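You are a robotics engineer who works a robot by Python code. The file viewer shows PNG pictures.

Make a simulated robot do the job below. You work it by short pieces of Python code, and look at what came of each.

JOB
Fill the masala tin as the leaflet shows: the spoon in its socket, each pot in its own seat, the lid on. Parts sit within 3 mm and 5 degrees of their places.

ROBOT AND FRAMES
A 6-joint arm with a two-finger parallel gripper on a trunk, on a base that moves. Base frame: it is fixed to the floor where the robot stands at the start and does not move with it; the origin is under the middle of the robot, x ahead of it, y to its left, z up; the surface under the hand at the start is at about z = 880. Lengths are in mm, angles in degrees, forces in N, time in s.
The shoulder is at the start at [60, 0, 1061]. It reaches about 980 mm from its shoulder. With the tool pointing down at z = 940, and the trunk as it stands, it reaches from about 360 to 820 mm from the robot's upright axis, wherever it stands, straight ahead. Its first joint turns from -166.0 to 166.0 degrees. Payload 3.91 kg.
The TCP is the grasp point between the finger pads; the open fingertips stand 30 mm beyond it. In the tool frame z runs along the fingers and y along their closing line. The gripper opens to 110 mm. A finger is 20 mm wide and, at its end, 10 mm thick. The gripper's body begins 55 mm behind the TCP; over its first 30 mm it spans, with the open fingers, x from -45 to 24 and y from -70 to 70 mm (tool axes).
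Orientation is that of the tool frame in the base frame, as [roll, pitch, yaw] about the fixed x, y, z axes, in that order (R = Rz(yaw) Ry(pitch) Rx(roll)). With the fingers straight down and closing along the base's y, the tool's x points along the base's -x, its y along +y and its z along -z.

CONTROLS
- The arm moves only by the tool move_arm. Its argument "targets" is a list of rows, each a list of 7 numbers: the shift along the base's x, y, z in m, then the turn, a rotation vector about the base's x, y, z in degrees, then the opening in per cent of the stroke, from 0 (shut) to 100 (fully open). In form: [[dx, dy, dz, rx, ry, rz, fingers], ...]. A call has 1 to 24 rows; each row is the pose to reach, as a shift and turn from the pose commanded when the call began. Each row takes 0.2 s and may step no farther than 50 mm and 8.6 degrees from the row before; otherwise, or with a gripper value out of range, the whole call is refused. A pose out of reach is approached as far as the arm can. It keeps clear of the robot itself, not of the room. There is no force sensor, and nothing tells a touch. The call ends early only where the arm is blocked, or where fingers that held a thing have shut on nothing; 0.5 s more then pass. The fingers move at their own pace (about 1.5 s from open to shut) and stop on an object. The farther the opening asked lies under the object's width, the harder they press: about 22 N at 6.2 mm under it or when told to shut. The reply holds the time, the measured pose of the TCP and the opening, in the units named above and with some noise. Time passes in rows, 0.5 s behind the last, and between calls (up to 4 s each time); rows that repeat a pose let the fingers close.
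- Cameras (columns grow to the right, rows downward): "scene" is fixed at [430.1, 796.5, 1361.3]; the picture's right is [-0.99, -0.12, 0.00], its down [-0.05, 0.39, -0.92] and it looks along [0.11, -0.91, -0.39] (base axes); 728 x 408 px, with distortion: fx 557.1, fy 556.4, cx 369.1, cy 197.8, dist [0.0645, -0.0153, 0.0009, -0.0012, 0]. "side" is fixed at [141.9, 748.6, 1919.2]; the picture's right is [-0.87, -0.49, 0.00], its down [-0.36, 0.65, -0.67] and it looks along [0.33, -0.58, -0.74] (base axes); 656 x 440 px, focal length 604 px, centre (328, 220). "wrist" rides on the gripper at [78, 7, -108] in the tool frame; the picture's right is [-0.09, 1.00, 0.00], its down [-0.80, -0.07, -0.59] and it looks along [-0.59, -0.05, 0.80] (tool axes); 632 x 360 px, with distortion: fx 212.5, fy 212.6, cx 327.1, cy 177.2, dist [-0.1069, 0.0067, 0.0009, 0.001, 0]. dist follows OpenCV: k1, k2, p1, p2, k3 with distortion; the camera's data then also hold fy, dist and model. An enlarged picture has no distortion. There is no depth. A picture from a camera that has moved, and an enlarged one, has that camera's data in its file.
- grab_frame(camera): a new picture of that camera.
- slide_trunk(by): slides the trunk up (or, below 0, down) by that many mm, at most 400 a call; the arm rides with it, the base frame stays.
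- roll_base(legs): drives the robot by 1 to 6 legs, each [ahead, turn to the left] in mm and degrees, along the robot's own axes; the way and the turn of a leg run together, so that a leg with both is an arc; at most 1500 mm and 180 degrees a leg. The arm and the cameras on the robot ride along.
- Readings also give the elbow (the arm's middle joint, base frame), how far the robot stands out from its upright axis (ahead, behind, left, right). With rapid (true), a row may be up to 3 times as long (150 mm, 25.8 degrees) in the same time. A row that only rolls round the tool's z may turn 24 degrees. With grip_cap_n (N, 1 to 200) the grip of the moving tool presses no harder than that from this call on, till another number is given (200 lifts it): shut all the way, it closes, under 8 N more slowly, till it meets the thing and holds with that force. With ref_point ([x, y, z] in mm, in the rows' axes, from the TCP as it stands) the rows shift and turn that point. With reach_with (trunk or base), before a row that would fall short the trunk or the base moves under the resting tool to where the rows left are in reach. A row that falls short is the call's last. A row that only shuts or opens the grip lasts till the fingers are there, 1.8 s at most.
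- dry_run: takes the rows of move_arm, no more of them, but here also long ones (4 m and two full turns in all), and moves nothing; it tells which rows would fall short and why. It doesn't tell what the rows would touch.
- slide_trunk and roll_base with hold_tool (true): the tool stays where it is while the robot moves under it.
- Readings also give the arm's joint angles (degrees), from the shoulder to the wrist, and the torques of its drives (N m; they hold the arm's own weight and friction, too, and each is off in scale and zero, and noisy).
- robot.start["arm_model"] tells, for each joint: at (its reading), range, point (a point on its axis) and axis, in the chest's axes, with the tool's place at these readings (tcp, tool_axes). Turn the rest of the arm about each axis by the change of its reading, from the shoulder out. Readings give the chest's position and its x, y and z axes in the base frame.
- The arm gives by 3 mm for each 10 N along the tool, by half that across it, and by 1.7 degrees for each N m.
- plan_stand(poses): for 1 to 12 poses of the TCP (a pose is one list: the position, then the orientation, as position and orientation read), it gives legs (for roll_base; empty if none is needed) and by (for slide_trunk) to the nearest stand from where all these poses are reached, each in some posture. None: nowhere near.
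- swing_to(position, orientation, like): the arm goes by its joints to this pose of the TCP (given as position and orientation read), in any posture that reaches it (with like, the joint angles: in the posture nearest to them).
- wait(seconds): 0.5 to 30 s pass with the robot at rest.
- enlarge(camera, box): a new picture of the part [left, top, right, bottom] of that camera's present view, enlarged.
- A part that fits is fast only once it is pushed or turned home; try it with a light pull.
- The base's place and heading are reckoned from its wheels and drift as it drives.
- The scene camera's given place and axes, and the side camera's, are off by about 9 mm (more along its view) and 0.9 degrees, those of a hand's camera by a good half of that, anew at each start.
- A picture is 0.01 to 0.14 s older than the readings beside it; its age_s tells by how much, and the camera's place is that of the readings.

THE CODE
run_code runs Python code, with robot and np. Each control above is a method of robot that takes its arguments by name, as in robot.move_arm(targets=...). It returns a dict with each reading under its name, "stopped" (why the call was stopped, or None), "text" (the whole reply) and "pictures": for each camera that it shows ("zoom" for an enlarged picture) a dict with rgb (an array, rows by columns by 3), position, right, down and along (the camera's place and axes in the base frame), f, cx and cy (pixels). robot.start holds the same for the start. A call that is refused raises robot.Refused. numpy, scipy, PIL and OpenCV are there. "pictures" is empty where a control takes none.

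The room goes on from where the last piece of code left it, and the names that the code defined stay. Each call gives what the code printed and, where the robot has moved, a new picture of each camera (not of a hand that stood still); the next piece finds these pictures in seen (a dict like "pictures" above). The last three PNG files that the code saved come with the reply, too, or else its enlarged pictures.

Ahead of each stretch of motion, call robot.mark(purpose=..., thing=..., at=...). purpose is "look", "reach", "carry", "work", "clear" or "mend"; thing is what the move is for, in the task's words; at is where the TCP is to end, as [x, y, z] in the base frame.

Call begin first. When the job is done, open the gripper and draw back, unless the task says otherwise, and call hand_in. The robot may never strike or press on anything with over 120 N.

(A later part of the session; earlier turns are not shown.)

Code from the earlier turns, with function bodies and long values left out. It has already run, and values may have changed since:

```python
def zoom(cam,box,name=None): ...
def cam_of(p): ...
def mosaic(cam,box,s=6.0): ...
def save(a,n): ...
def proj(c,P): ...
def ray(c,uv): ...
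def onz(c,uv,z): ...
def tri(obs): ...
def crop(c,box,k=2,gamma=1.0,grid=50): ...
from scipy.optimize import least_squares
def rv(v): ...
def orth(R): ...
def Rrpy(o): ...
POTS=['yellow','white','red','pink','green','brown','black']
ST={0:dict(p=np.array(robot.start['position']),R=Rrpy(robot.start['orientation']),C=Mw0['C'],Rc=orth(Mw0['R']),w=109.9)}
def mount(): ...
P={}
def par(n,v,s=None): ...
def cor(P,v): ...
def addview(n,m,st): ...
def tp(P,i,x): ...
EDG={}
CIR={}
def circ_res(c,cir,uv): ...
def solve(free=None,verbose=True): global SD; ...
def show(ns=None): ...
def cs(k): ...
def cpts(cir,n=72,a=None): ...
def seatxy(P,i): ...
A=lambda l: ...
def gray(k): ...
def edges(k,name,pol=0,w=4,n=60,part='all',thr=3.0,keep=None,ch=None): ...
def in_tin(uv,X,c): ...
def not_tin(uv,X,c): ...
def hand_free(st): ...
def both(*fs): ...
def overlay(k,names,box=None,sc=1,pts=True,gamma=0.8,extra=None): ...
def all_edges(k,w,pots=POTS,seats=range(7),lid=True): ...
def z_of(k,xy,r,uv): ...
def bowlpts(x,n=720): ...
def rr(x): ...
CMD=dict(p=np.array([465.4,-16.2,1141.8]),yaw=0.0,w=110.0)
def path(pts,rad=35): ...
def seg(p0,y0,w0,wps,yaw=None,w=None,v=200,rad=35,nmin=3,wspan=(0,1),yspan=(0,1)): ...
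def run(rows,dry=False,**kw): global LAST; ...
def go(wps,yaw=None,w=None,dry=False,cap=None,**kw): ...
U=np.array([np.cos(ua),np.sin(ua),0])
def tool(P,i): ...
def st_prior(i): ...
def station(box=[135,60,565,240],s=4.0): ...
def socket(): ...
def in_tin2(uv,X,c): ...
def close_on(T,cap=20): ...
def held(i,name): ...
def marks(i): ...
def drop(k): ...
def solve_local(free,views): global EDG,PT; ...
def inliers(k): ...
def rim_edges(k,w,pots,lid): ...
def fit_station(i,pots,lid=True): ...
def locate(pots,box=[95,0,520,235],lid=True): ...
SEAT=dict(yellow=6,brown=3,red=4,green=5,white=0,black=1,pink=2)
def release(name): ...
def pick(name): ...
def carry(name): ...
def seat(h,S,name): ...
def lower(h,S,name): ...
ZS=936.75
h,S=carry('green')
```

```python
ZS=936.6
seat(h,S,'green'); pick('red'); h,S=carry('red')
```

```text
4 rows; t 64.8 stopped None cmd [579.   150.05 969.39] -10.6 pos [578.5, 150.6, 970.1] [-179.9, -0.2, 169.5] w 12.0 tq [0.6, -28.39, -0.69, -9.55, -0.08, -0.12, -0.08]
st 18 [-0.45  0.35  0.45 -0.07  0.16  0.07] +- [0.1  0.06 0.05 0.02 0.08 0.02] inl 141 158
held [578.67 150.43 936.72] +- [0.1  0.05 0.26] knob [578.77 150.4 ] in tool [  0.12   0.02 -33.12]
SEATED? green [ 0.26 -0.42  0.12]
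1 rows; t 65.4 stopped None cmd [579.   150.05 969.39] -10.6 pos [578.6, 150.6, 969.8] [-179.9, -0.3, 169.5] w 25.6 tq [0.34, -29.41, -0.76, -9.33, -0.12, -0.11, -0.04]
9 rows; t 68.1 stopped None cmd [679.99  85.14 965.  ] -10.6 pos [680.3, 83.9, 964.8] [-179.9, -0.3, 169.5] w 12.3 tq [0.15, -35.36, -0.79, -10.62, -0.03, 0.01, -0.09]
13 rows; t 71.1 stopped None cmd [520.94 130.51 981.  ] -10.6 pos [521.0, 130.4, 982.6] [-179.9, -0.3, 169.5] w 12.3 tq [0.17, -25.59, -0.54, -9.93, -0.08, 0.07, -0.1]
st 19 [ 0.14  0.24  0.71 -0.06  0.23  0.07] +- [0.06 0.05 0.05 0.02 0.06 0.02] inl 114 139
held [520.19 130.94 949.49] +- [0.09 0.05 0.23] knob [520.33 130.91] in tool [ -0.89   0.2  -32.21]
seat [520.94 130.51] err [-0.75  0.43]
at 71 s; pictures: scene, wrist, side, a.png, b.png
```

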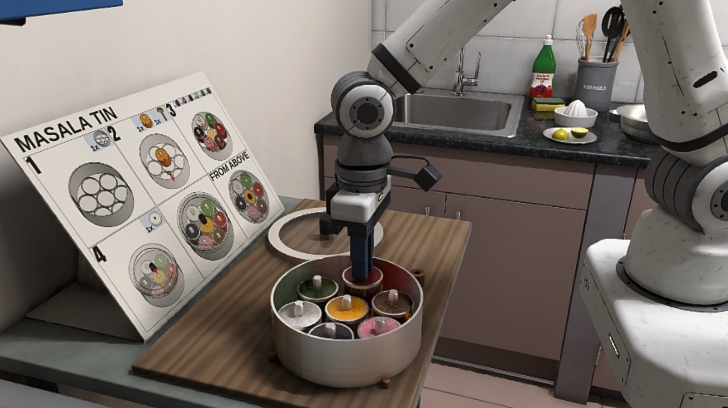

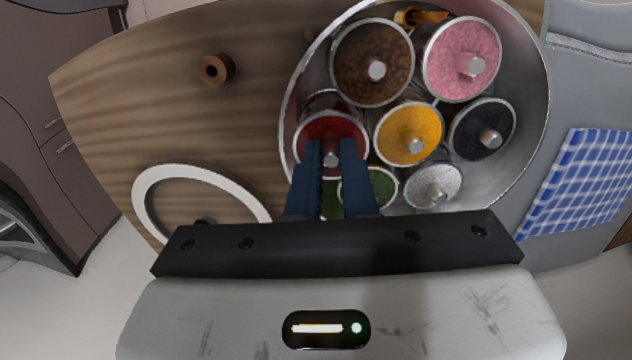

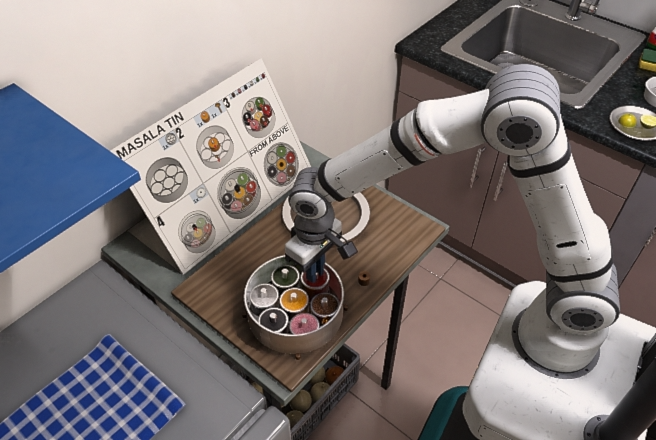

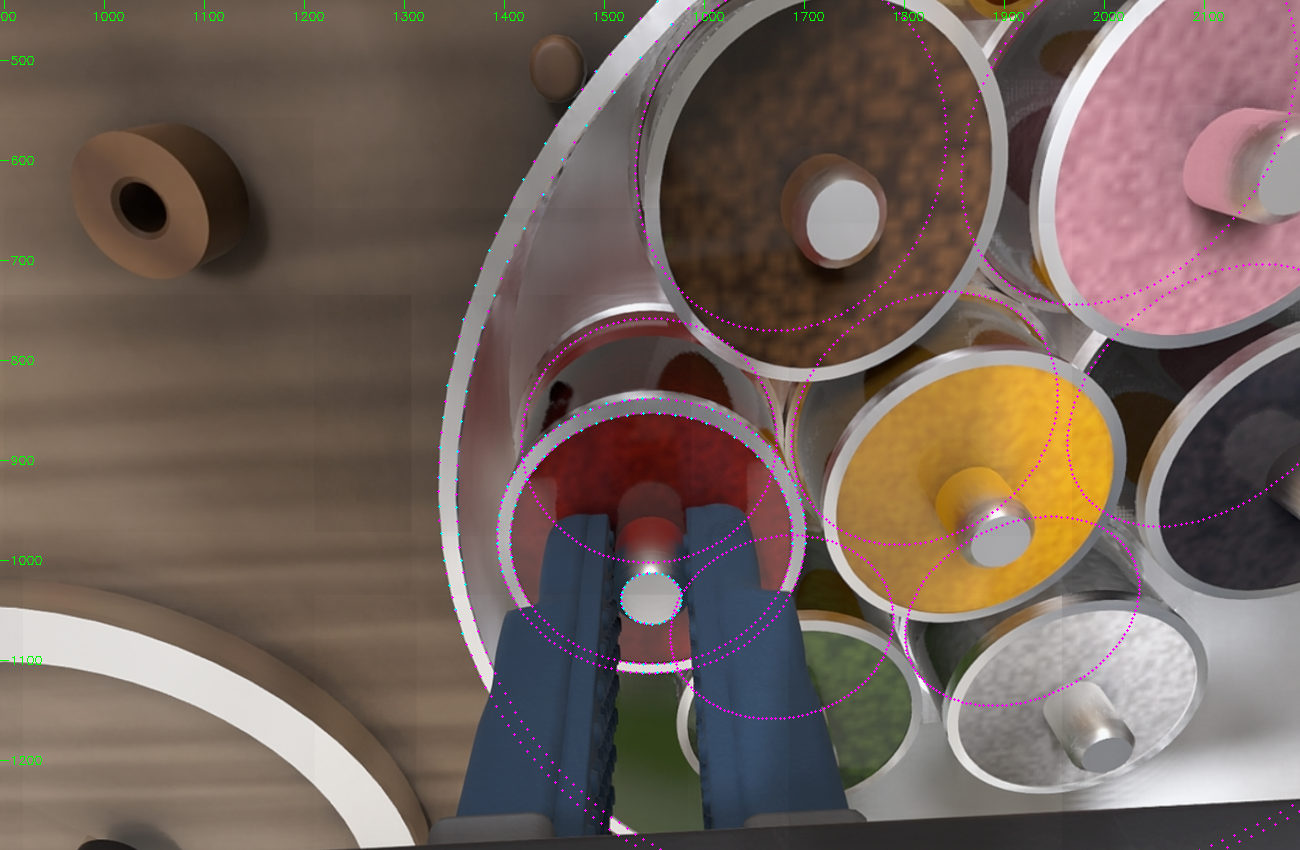

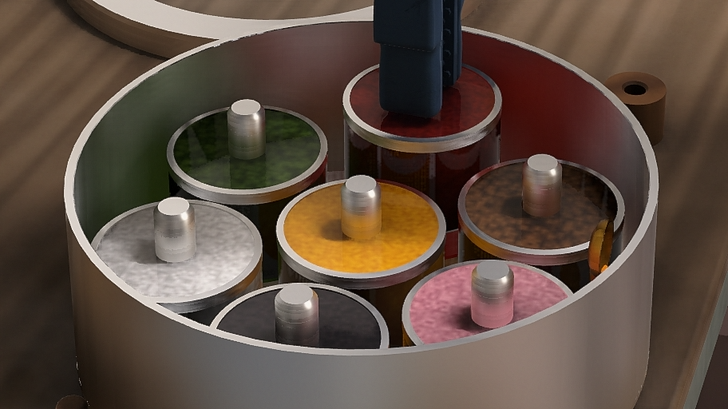

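```python
seat(h,S,'red')
print(P['lid'],P['lidr'],P['zlidknob'])
G=np.r_[P['lid'],P['lidr'][0]+34.0]; p=CMD['p']
robot.mark(purpose='reach',thing='lid',at=G.tolist())
rows=seg(p,CMD['yaw'],CMD['w'],[[p[0],p[1],1024],[G[0],G[1],1005],G],w=40,v=200,rad=30,wspan=(0.3,0.5))
rows.append((G,CMD['yaw'],0))
r=run(rows,grip_cap_n=40)
i=station([170,0,600,235],3.0)
addview('scF',mosaic('scene',[265,245,430,360]),i); addview('siF',mosaic('side',[238,248,352,345]),i)
for n in POTS:
    f='f'+n; par(f,[*seatxy(P,SEAT[n]),936.6]); par(f+'k',seatxy(P,SEAT[n]))
    CIR[f+'_i']=lambda P,f=f:(*P[f],P['pot'][2]); CIR[f+'_o']=lambda P,f=f:(*P[f],P['pot'][1]); CIR[f+'_k']=lambda P,f=f:(*P[f+'k'],P[f][2]+16.25,5.0)
    for w in (4,3):
        for k in ('scF','siF'):
            edges(k,f+'_i',1,w,48,keep=in_tin,ch=2,thr=6); edges(k,f+'_o',-1,w,48,part='far',keep=in_tin,thr=6); edges(k,f+'_k',-1,w,24,thr=5)
        solve_local([f,f+'k'],['scF','siF'])
    print(n,P[f][:2]-seatxy(P,SEAT[n]),'z %.2f'%P[f][2],'knob',P[f+'k']-P[f][:2])
names=['f'+n+s for n in POTS for s in ('_i',)]+['tin_o']
ideal=np.r_[P['sock'][:2]+2*U[:2],945.6,169.4,9.85,10.15]
save(overlay('scF',names,None,1.3,pts=False,extra=bowlpts(ideal,30)),'a.png'); save(overlay('siF',names,None,1.8,pts=False,extra=bowlpts(ideal,30)),'b.png')
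```

```text
4 rows; t 72.1 stopped None cmd [521.69 130.08 967.41] -10.6 pos [522.0, 130.8, 967.4] [180.0, -0.3, 169.5] w 12.3 tq [-0.37, -22.51, -0.71, -8.43, -0.1, 0.04, -0.03]
st 20 [ 0.49  0.37  1.29 -0.04  0.14  0.06] +- [0.05 0.05 0.06 0.02 0.06 0.02] inl 90 111
held [521.33 130.67 936.51] +- [0.1  0.05 0.25] knob [521.43 130.63] in tool [ -0.85   0.22 -32.18]
SEATED? red [ 0.39  0.16 -0.09]
1 rows; t 72.9 stopped None cmd [521.69 130.08 967.41] -10.6 pos [521.5, 129.6, 967.7] [-179.9, -0.3, 169.5] w 25.7 tq [0.56, -26.02, -0.62, -8.73, -0.09, -0.09, -0.1]
[610.26 -71.94] [904.78  99.72  82.07] [930.33]
14 rows; t 76.5 stopped None cmd [610.26 -71.94 938.78] -10.6 pos [610.4, -72.2, 938.1] [179.9, -0.4, 169.5] w 23.2 tq [0.16, -30.87, -0.69, -9.99, -0.03, -0.05, -0.1]
yellow [0.71 0.14] z 936.40 knob [-0.01 -0.16]
white [ 0.55 -0.02] z 936.38 knob [ 0.12 -0.29]
red [0.61 0.13] z 936.36 knob [ 0.02 -0.22]
pink [0.08 0.47] z 936.32 knob [-0.01 -0.25]
green [ 0.59 -0.54] z 936.40 knob [ 0.01 -0.21]
brown [0.57 0.49] z 936.36 knob [-0.03 -0.2 ]
black [-0.02 -0.14] z 936.36 knob [ 0.11 -0.32]
at 77 s; pictures: scene, wrist, side, a.png, b.png
```

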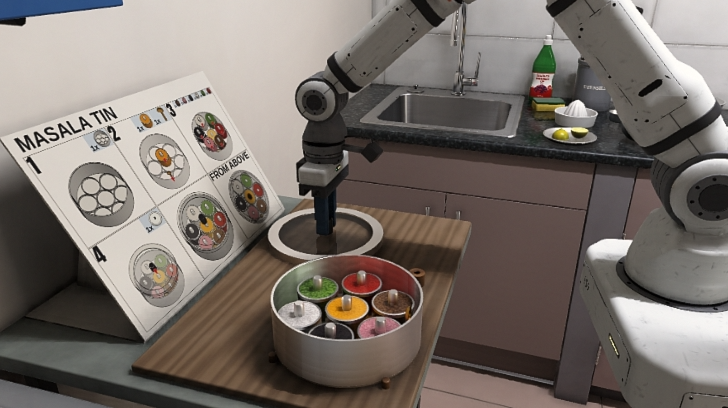

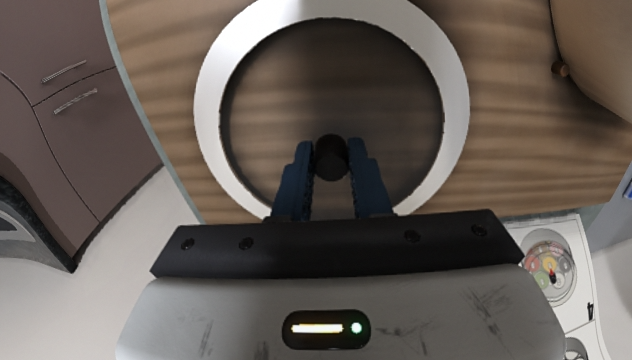

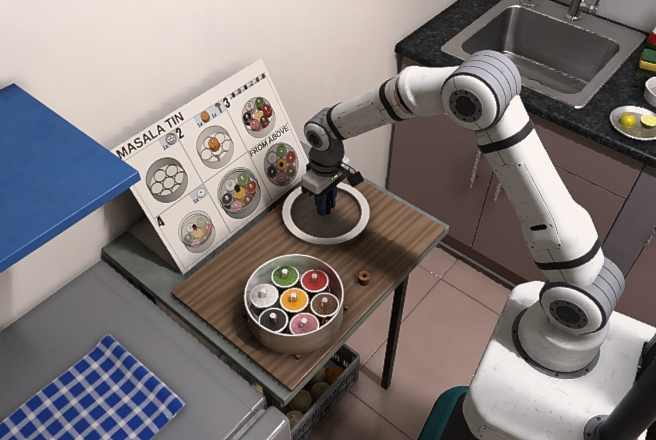

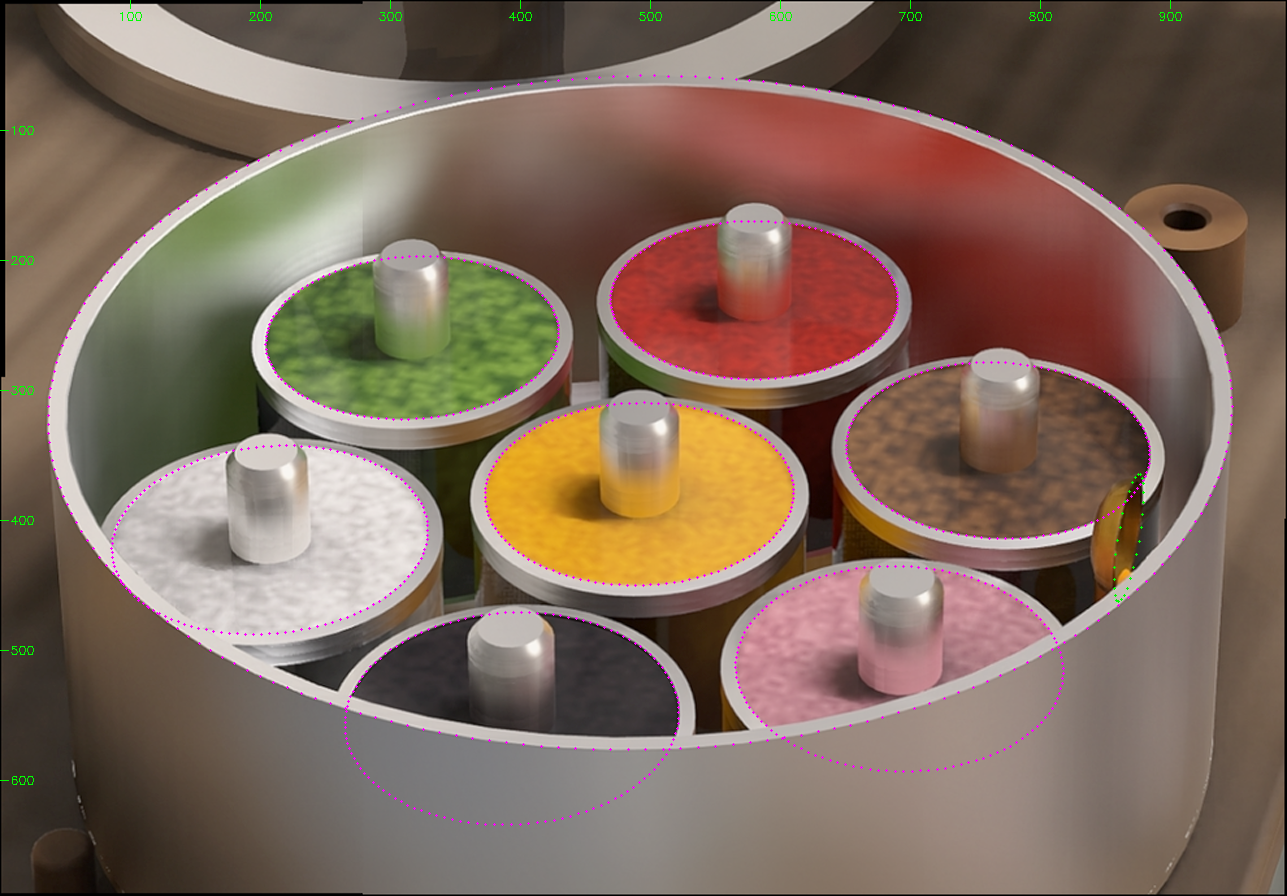

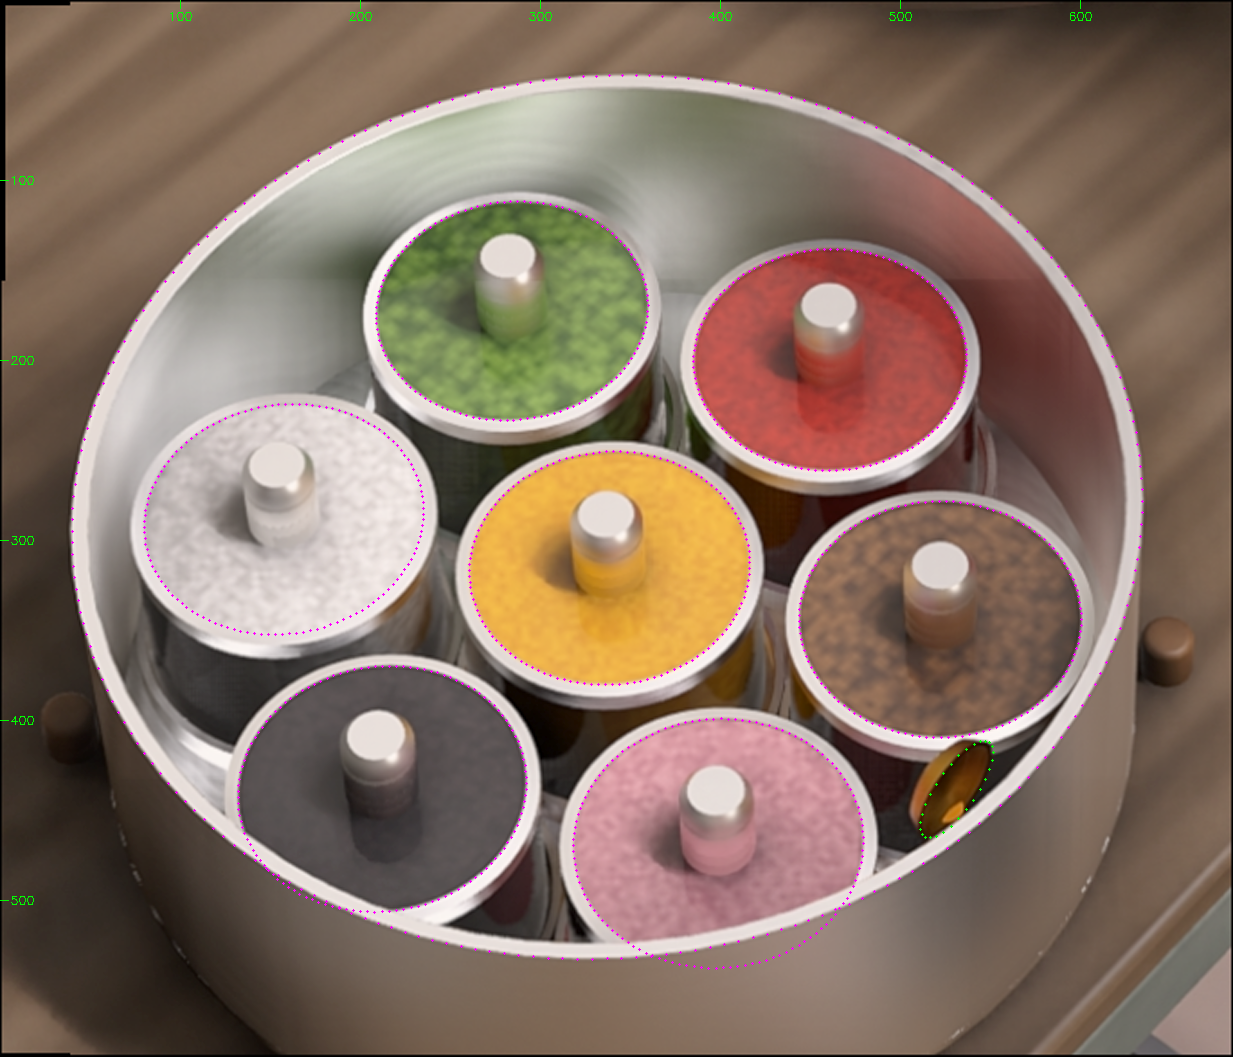

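```python
S=P['tin'][:2].copy(); p=CMD['p']
robot.mark(purpose='carry',thing='lid',at=[*S.tolist(),996.5])
r=go([[p[0],p[1],1040],[S[0],S[1],1040],[S[0],S[1],1013]],v=160,rad=35)
def lid_pose(tag,z0):
    i=station([170,0,490,235],3.0); ks=['sc'+tag,'si'+tag]
    addview(ks[0],mosaic('scene',[258,225,440,370]),i); addview(ks[1],mosaic('side',[235,240,355,350]),i)
    n='L'+tag; par(n,[*P['tin'][:2],z0]); hf=hand_free(i)
    CIR[n+'_o']=lambda P:(*P[n],P['lidr'][1]); CIR[n+'_i']=lambda P:(*P[n],P['lidr'][2])
    for w in (9,5,4):
        for k in ks:
            edges(k,n+'_o',-1,w,90,keep=hf,thr=8); edges(k,n+'_i',1,w,90,part='near',keep=hf,thr=8)
        solve_local([n],ks)
    def rs(x):
        Rl=rv([x[3],x[4],0]); out=[]
        for k in ks:
            c=cs(k); c=dict(c,C=(c['C']-x[:3])@Rl,R=c['R']@Rl)
            for s,rad in (('_o',P['lidr'][1]),('_i',P['lidr'][2])):
                if (k,n+s) in EDG: out.append(circ_res(c,(0,0,0,rad),EDG[k,n+s]))
        return np.concatenate(out)
    s=least_squares(rs,np.r_[P[n],0.01,0.01],loss='cauchy',f_scale=0.7,diff_step=None,x_scale=1.0)
    print('lid level fit',P[n],'free',s.x,'err',s.x[:2]-P['tin'][:2],'over rim %.2f'%(s.x[2]-P['tin'][2]),'med res',np.median(abs(s.fun)),len(s.fun))
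    save(overlay(ks[0],[n+'_o',n+'_i'],None,1.2),'a.png'); save(overlay(ks[1],[n+'_o',n+'_i'],None,1.5),'b.png')
    return s.x
x=lid_pose('H',1013-33.7)
```

```text
18 rows; t 80.6 stopped None cmd [ 532.06  190.45 1013.  ] -10.6 pos [531.6, 191.2, 1012.9] [-180.0, -0.3, 169.5] w 23.1 tq [0.42, -27.28, -0.77, -10.9, -0.11, -0.06, -0.1]
lid level fit [532.28 191.17 979.46] free [532.33 191.04 979.39  -0.08  -0.11] err [0.27 0.59] over rim 19.61 med res 0.19570443532589568 223
at 81 s; pictures: scene, wrist, side, a.png, b.png
```

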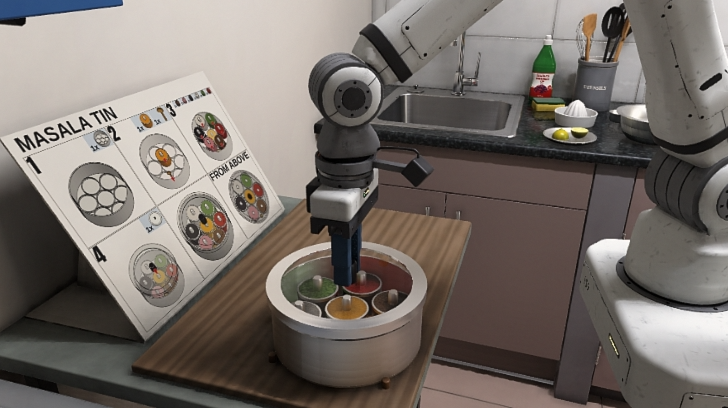

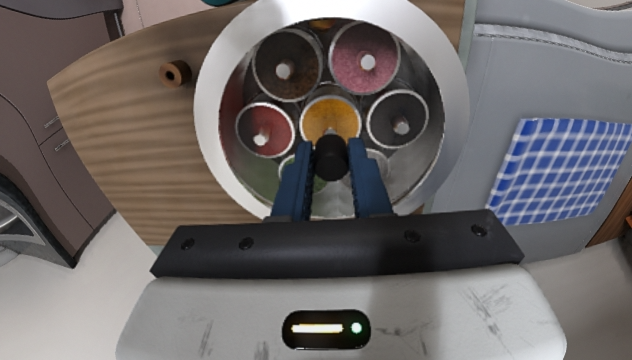

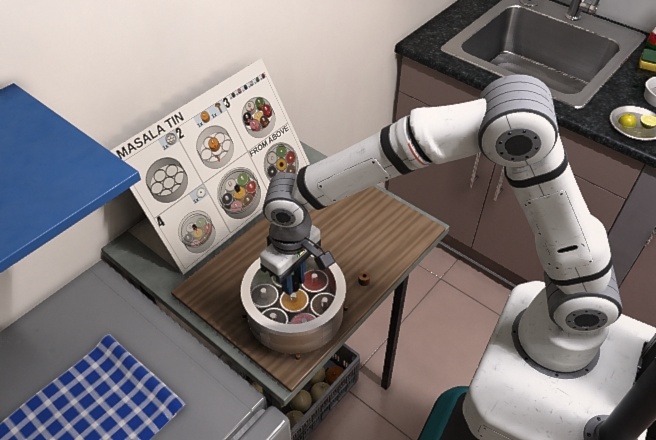

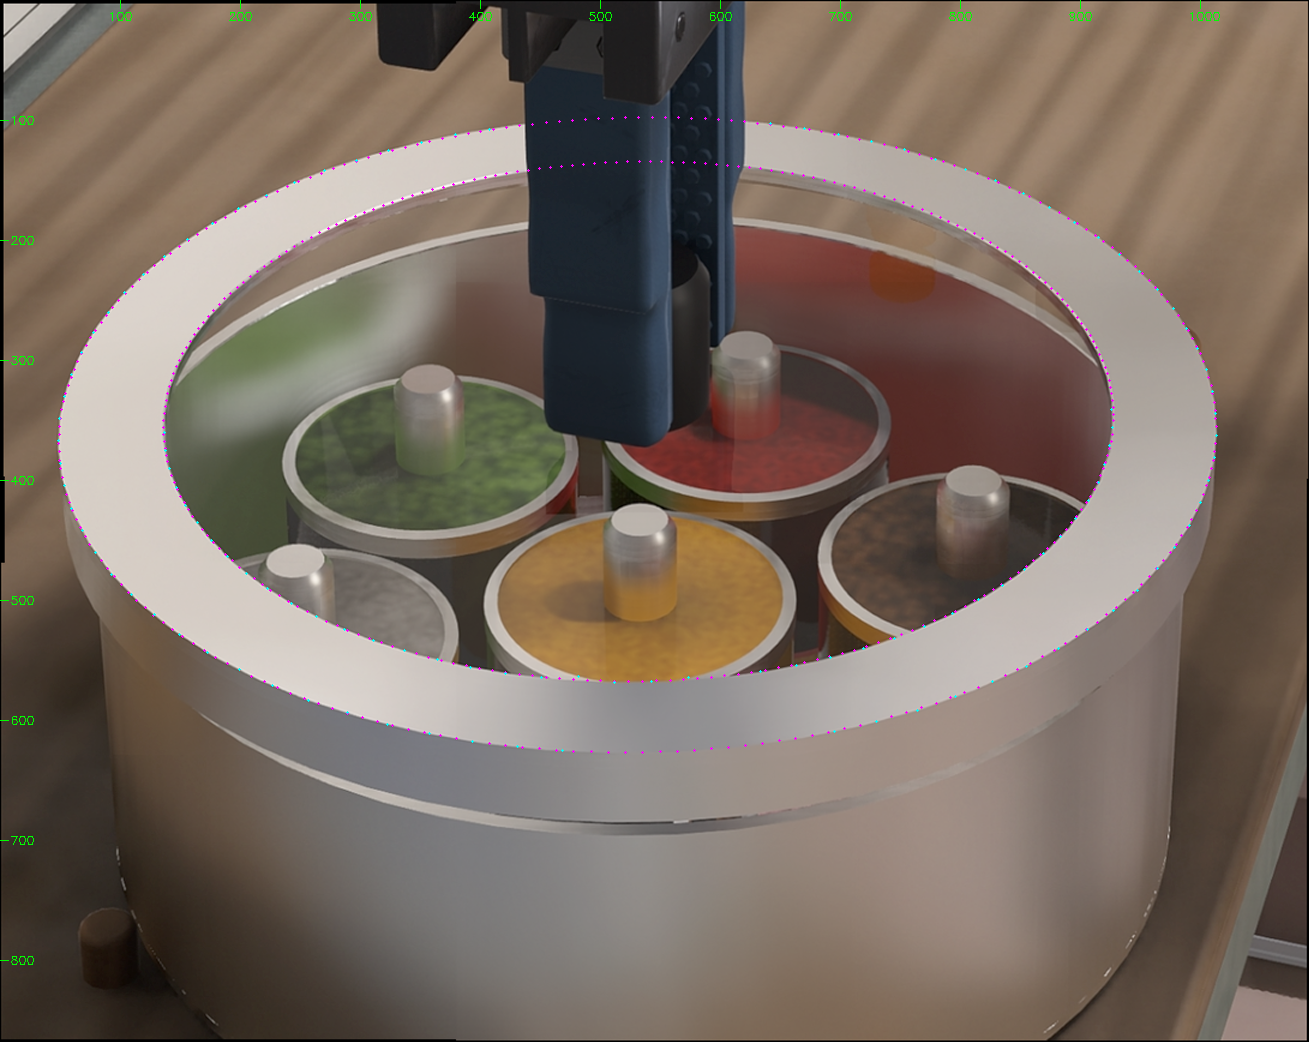

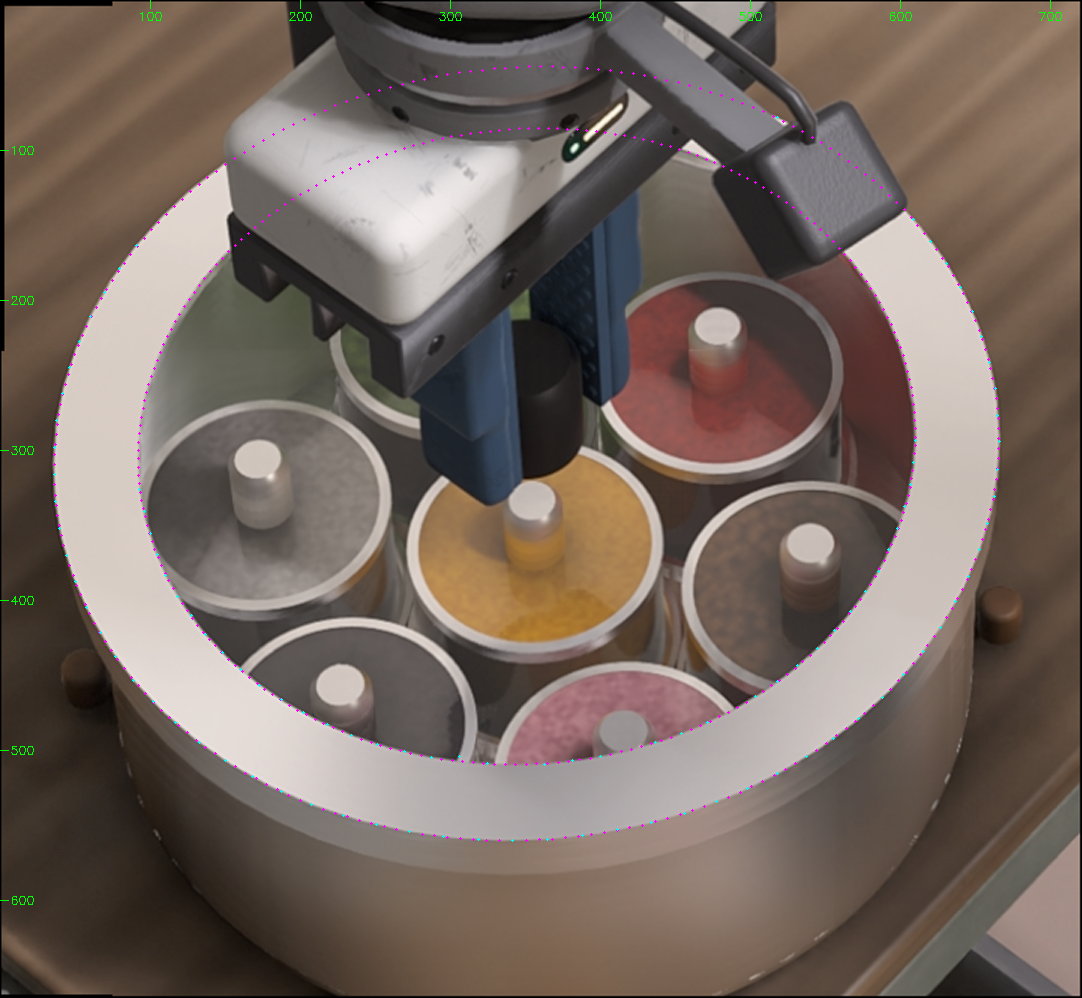

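```python
T=CMD['p']+[-0.3,-0.6,-19.8]; z0=CMD['p'][2]
robot.mark(purpose='work',thing='lid',at=T.tolist())
r=run([(np.r_[T[:2],z0+(T[2]-z0)*u],CMD['yaw'],0) for u in (0.12,0.32,0.54,0.75,0.9,1.0)])
x=lid_pose('P',963)
```

```text
6 rows; t 82.0 stopped None cmd [531.76 189.85 993.2 ] -10.6 pos [531.6, 192.1, 996.3] [179.9, 0.0, 169.6] w 23.1 tq [-0.16, -22.29, -0.72, -7.61, 0.17, 0.39, -0.16]
lid level fit [532.56 191.08 962.84] free [532.57 191.06 962.82   0.01  -0.02] err [0.51 0.61] over rim 3.03 med res 0.21097483371706585 228
at 82 s; pictures: scene, wrist, side, a.png, b.png
```

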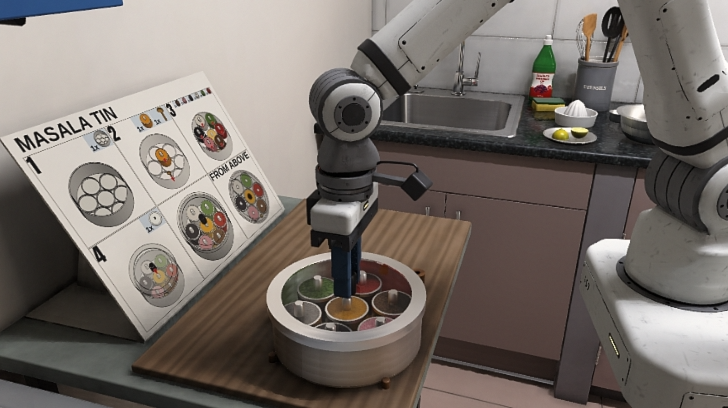

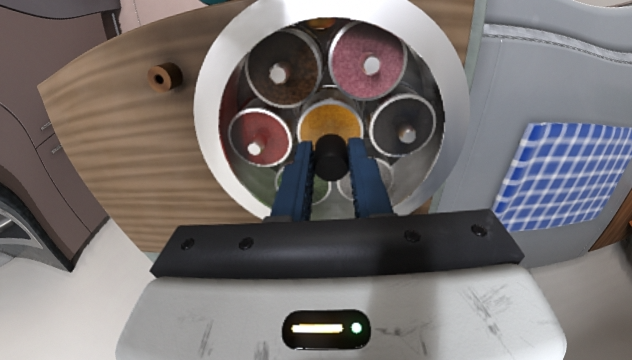

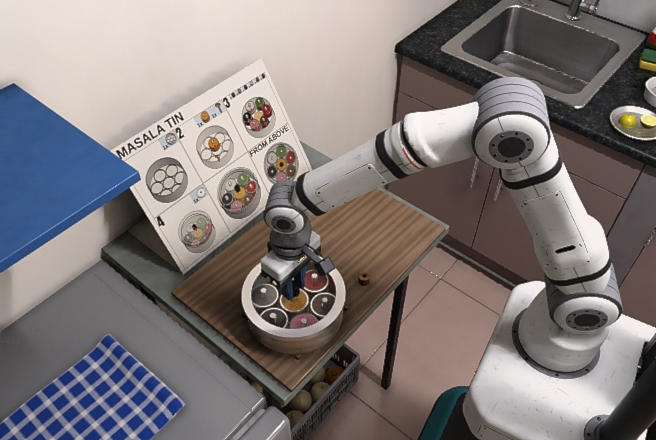

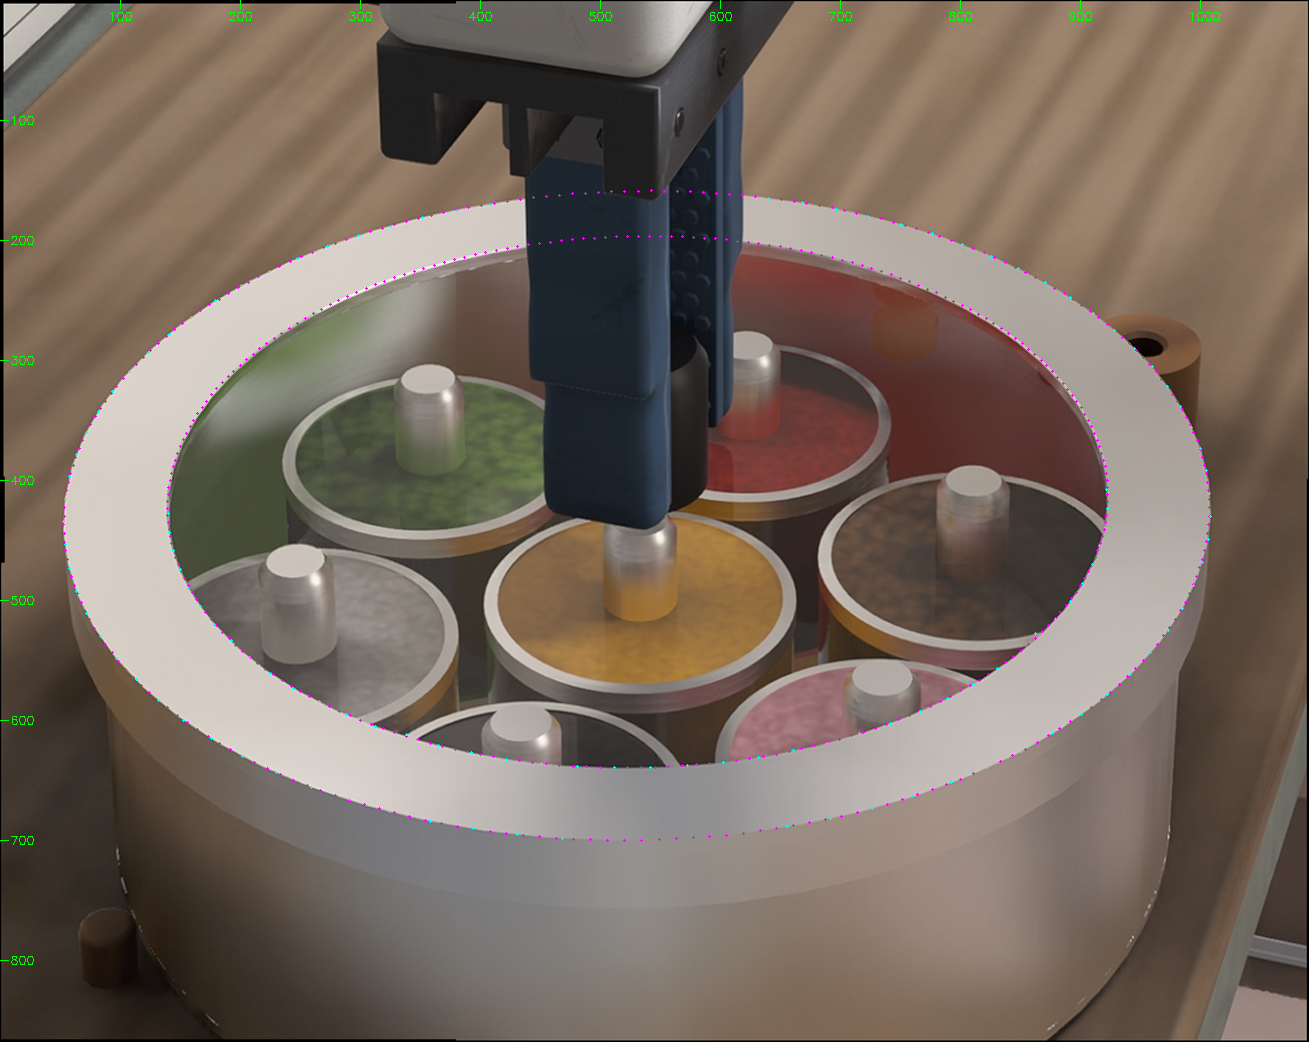

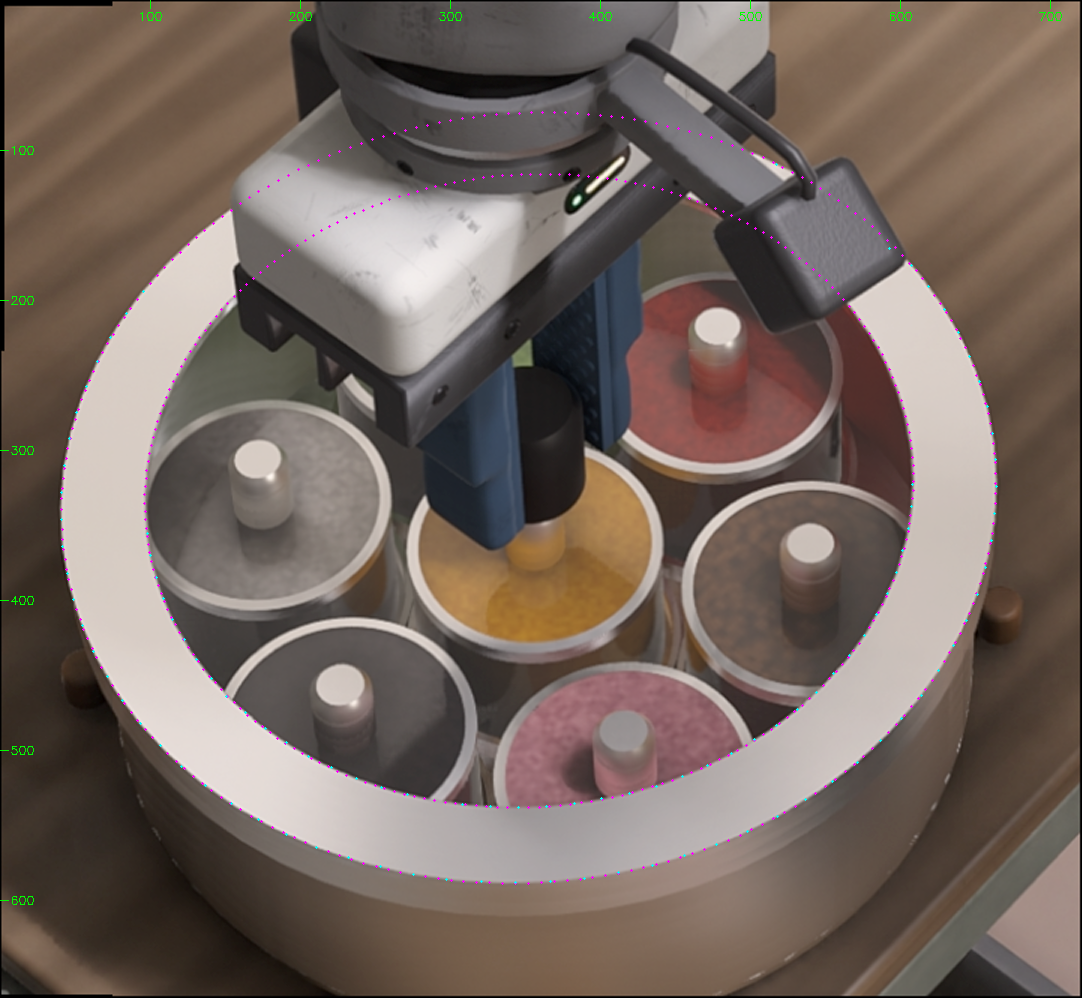

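```python
p=CMD['p']+[0.3,0.5,2.8]; E=A([500,120,1120])
robot.mark(purpose='clear',thing='lid',at=E.tolist())
rows=[(p,CMD['yaw'],0),(p,CMD['yaw'],42)]+seg(p,CMD['yaw'],42,[[p[0],p[1],1070],E],w=110,v=160,rad=35,wspan=(0.2,1))
r=run(rows)
x=lid_pose('E',963)
for n in POTS:
    f='f'+n
    for k in ('scE','siE'):
        def win(uv,X,c):
            d=onz(c,uv,x[2])[:2]-x[:2]; return np.hypot(*d)<77
        edges(k,f+'_i',1,3,48,keep=win,ch=2,thr=5); edges(k,f+'_o',-1,3,48,part='far',keep=win,thr=5)
    solve_local([f],['scE','siE']); print(n,P[f][:2]-seatxy(P,SEAT[n]),'z %.2f'%P[f][2])
i=max(ST); u=proj(cs('w%d'%i),np.r_[P['tin'][:2],950])[0]
save(overlay('w%d'%i,[],[u[0]-260,u[1]-300,u[0]+300,u[1]+200],2,extra=bowlpts(ideal,20)),'c.png')
```

```text
10 rows; t 85.0 stopped None cmd [ 500.  120. 1120.] -10.6 pos [500.7, 119.1, 1121.0] [180.0, 0.3, 169.6] w 110.1 tq [-0.18, -20.81, -0.8, -10.61, -0.18, -0.11, -0.05]
lid level fit [532.52 191.06 962.84] free [532.53 191.03 962.81   0.    -0.02] err [0.47 0.58] over rim 3.03 med res 0.18264385142546025 260
yellow [0.69 0.09] z 936.37
white [ 0.58 -0.26] z 936.18
red [0.61 0.13] z 936.37
pink [0.14 0.31] z 936.12
green [ 0.59 -0.57] z 936.36
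brown [0.54 0.48] z 936.36
black [ 0.05 -0.26] z 936.26
at 85 s; pictures: scene, wrist, side, a.png, b.png, c.png
```

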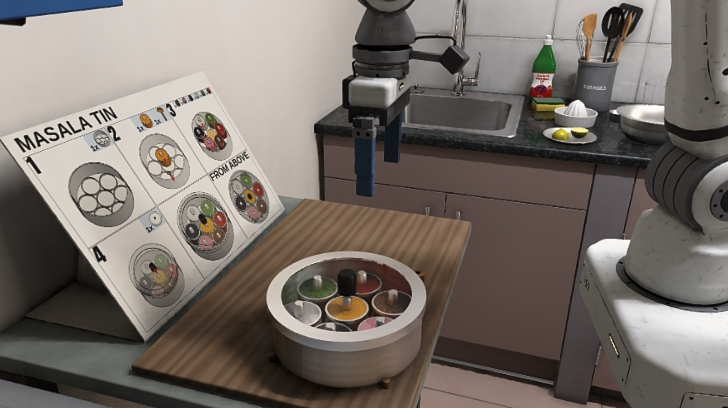

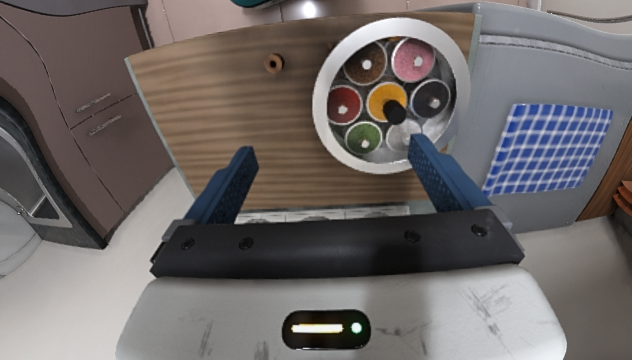

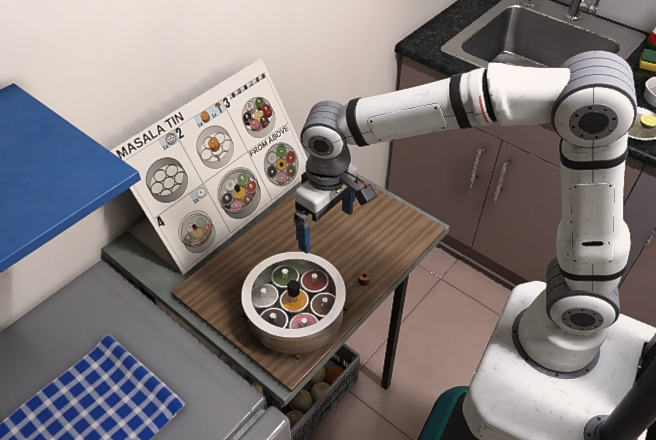

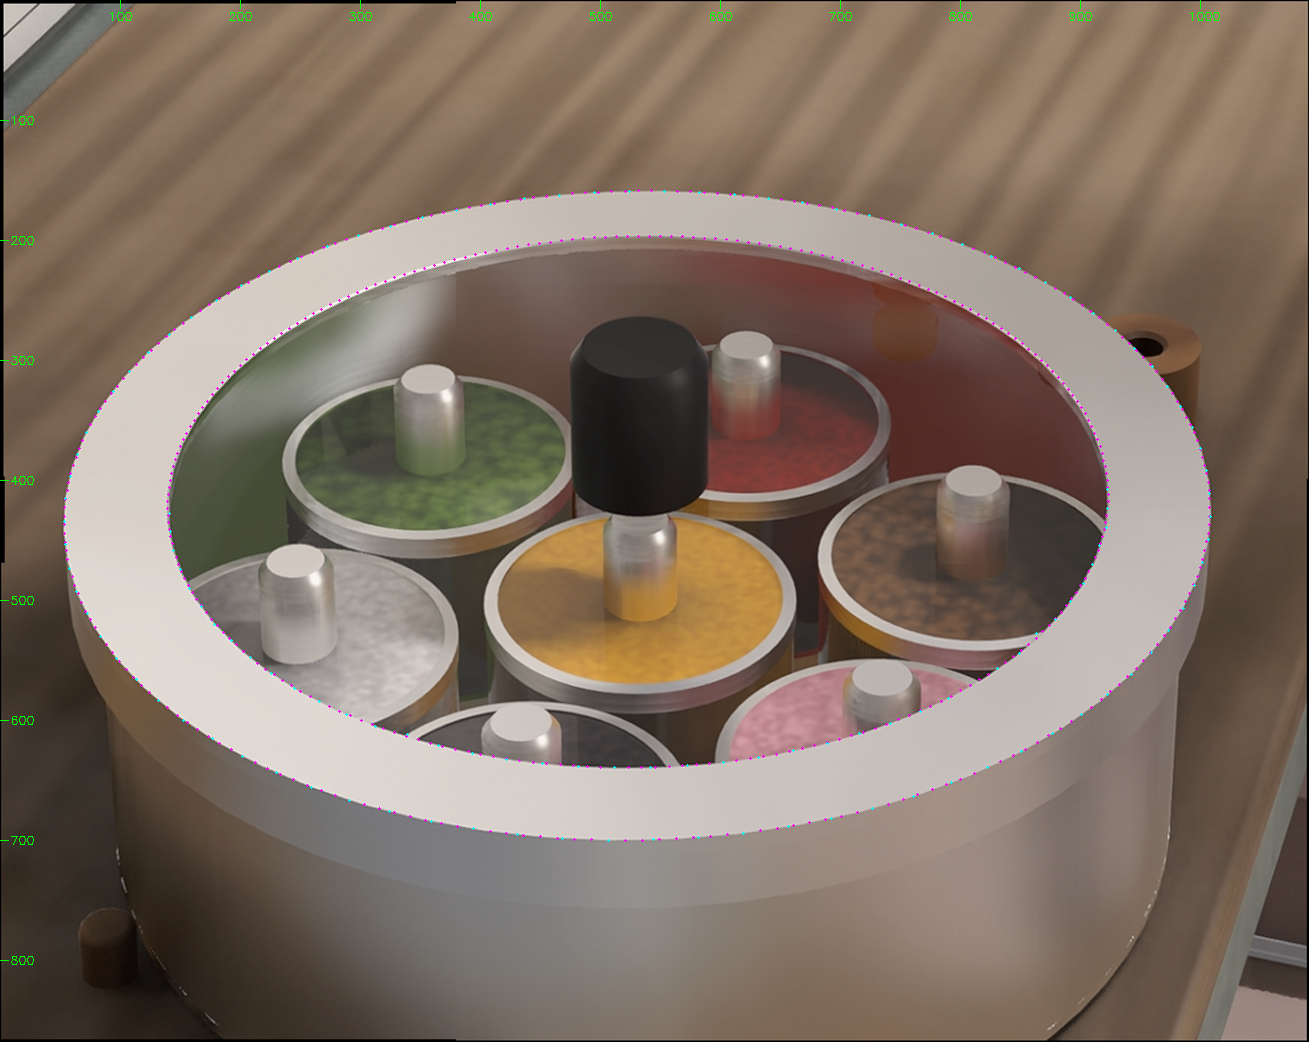

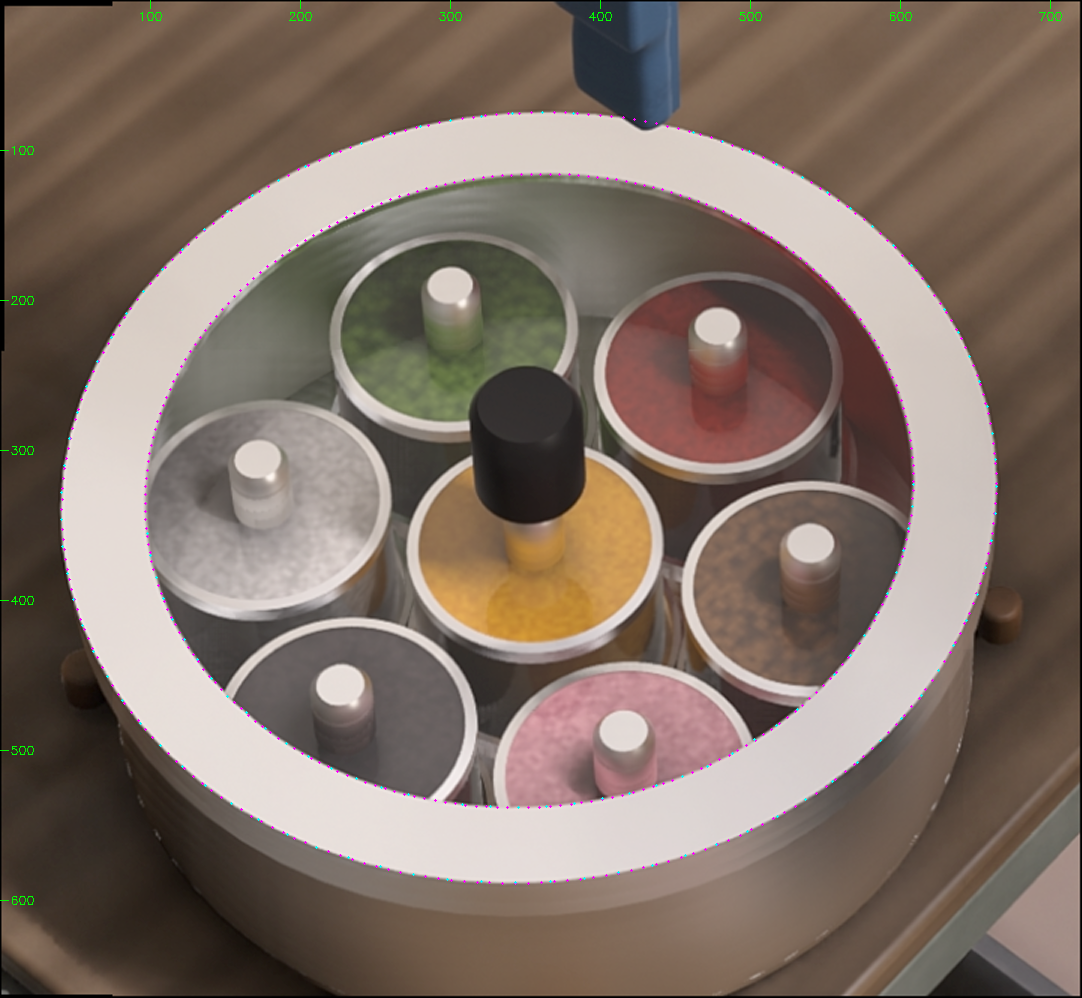

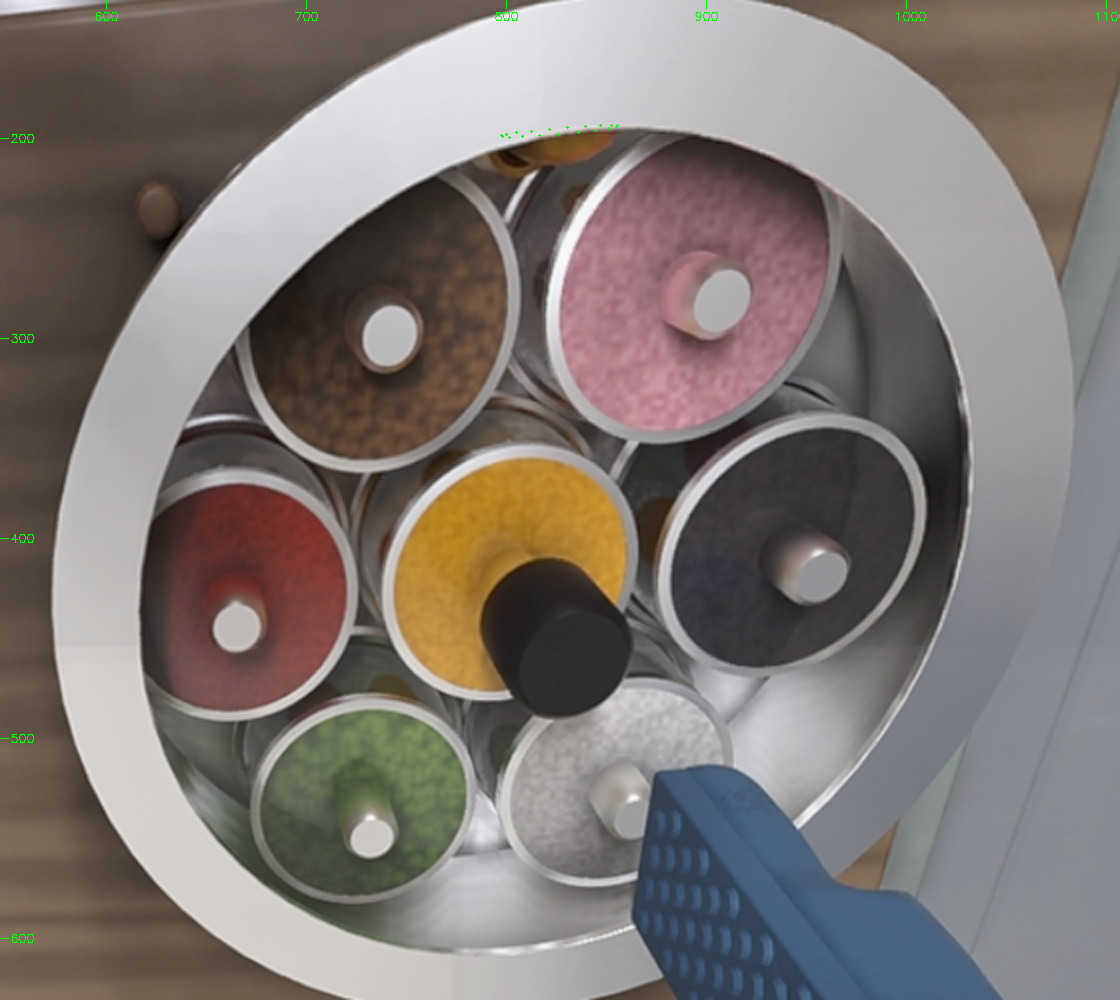

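Request:
hand_in()

```text
Handed in.
```

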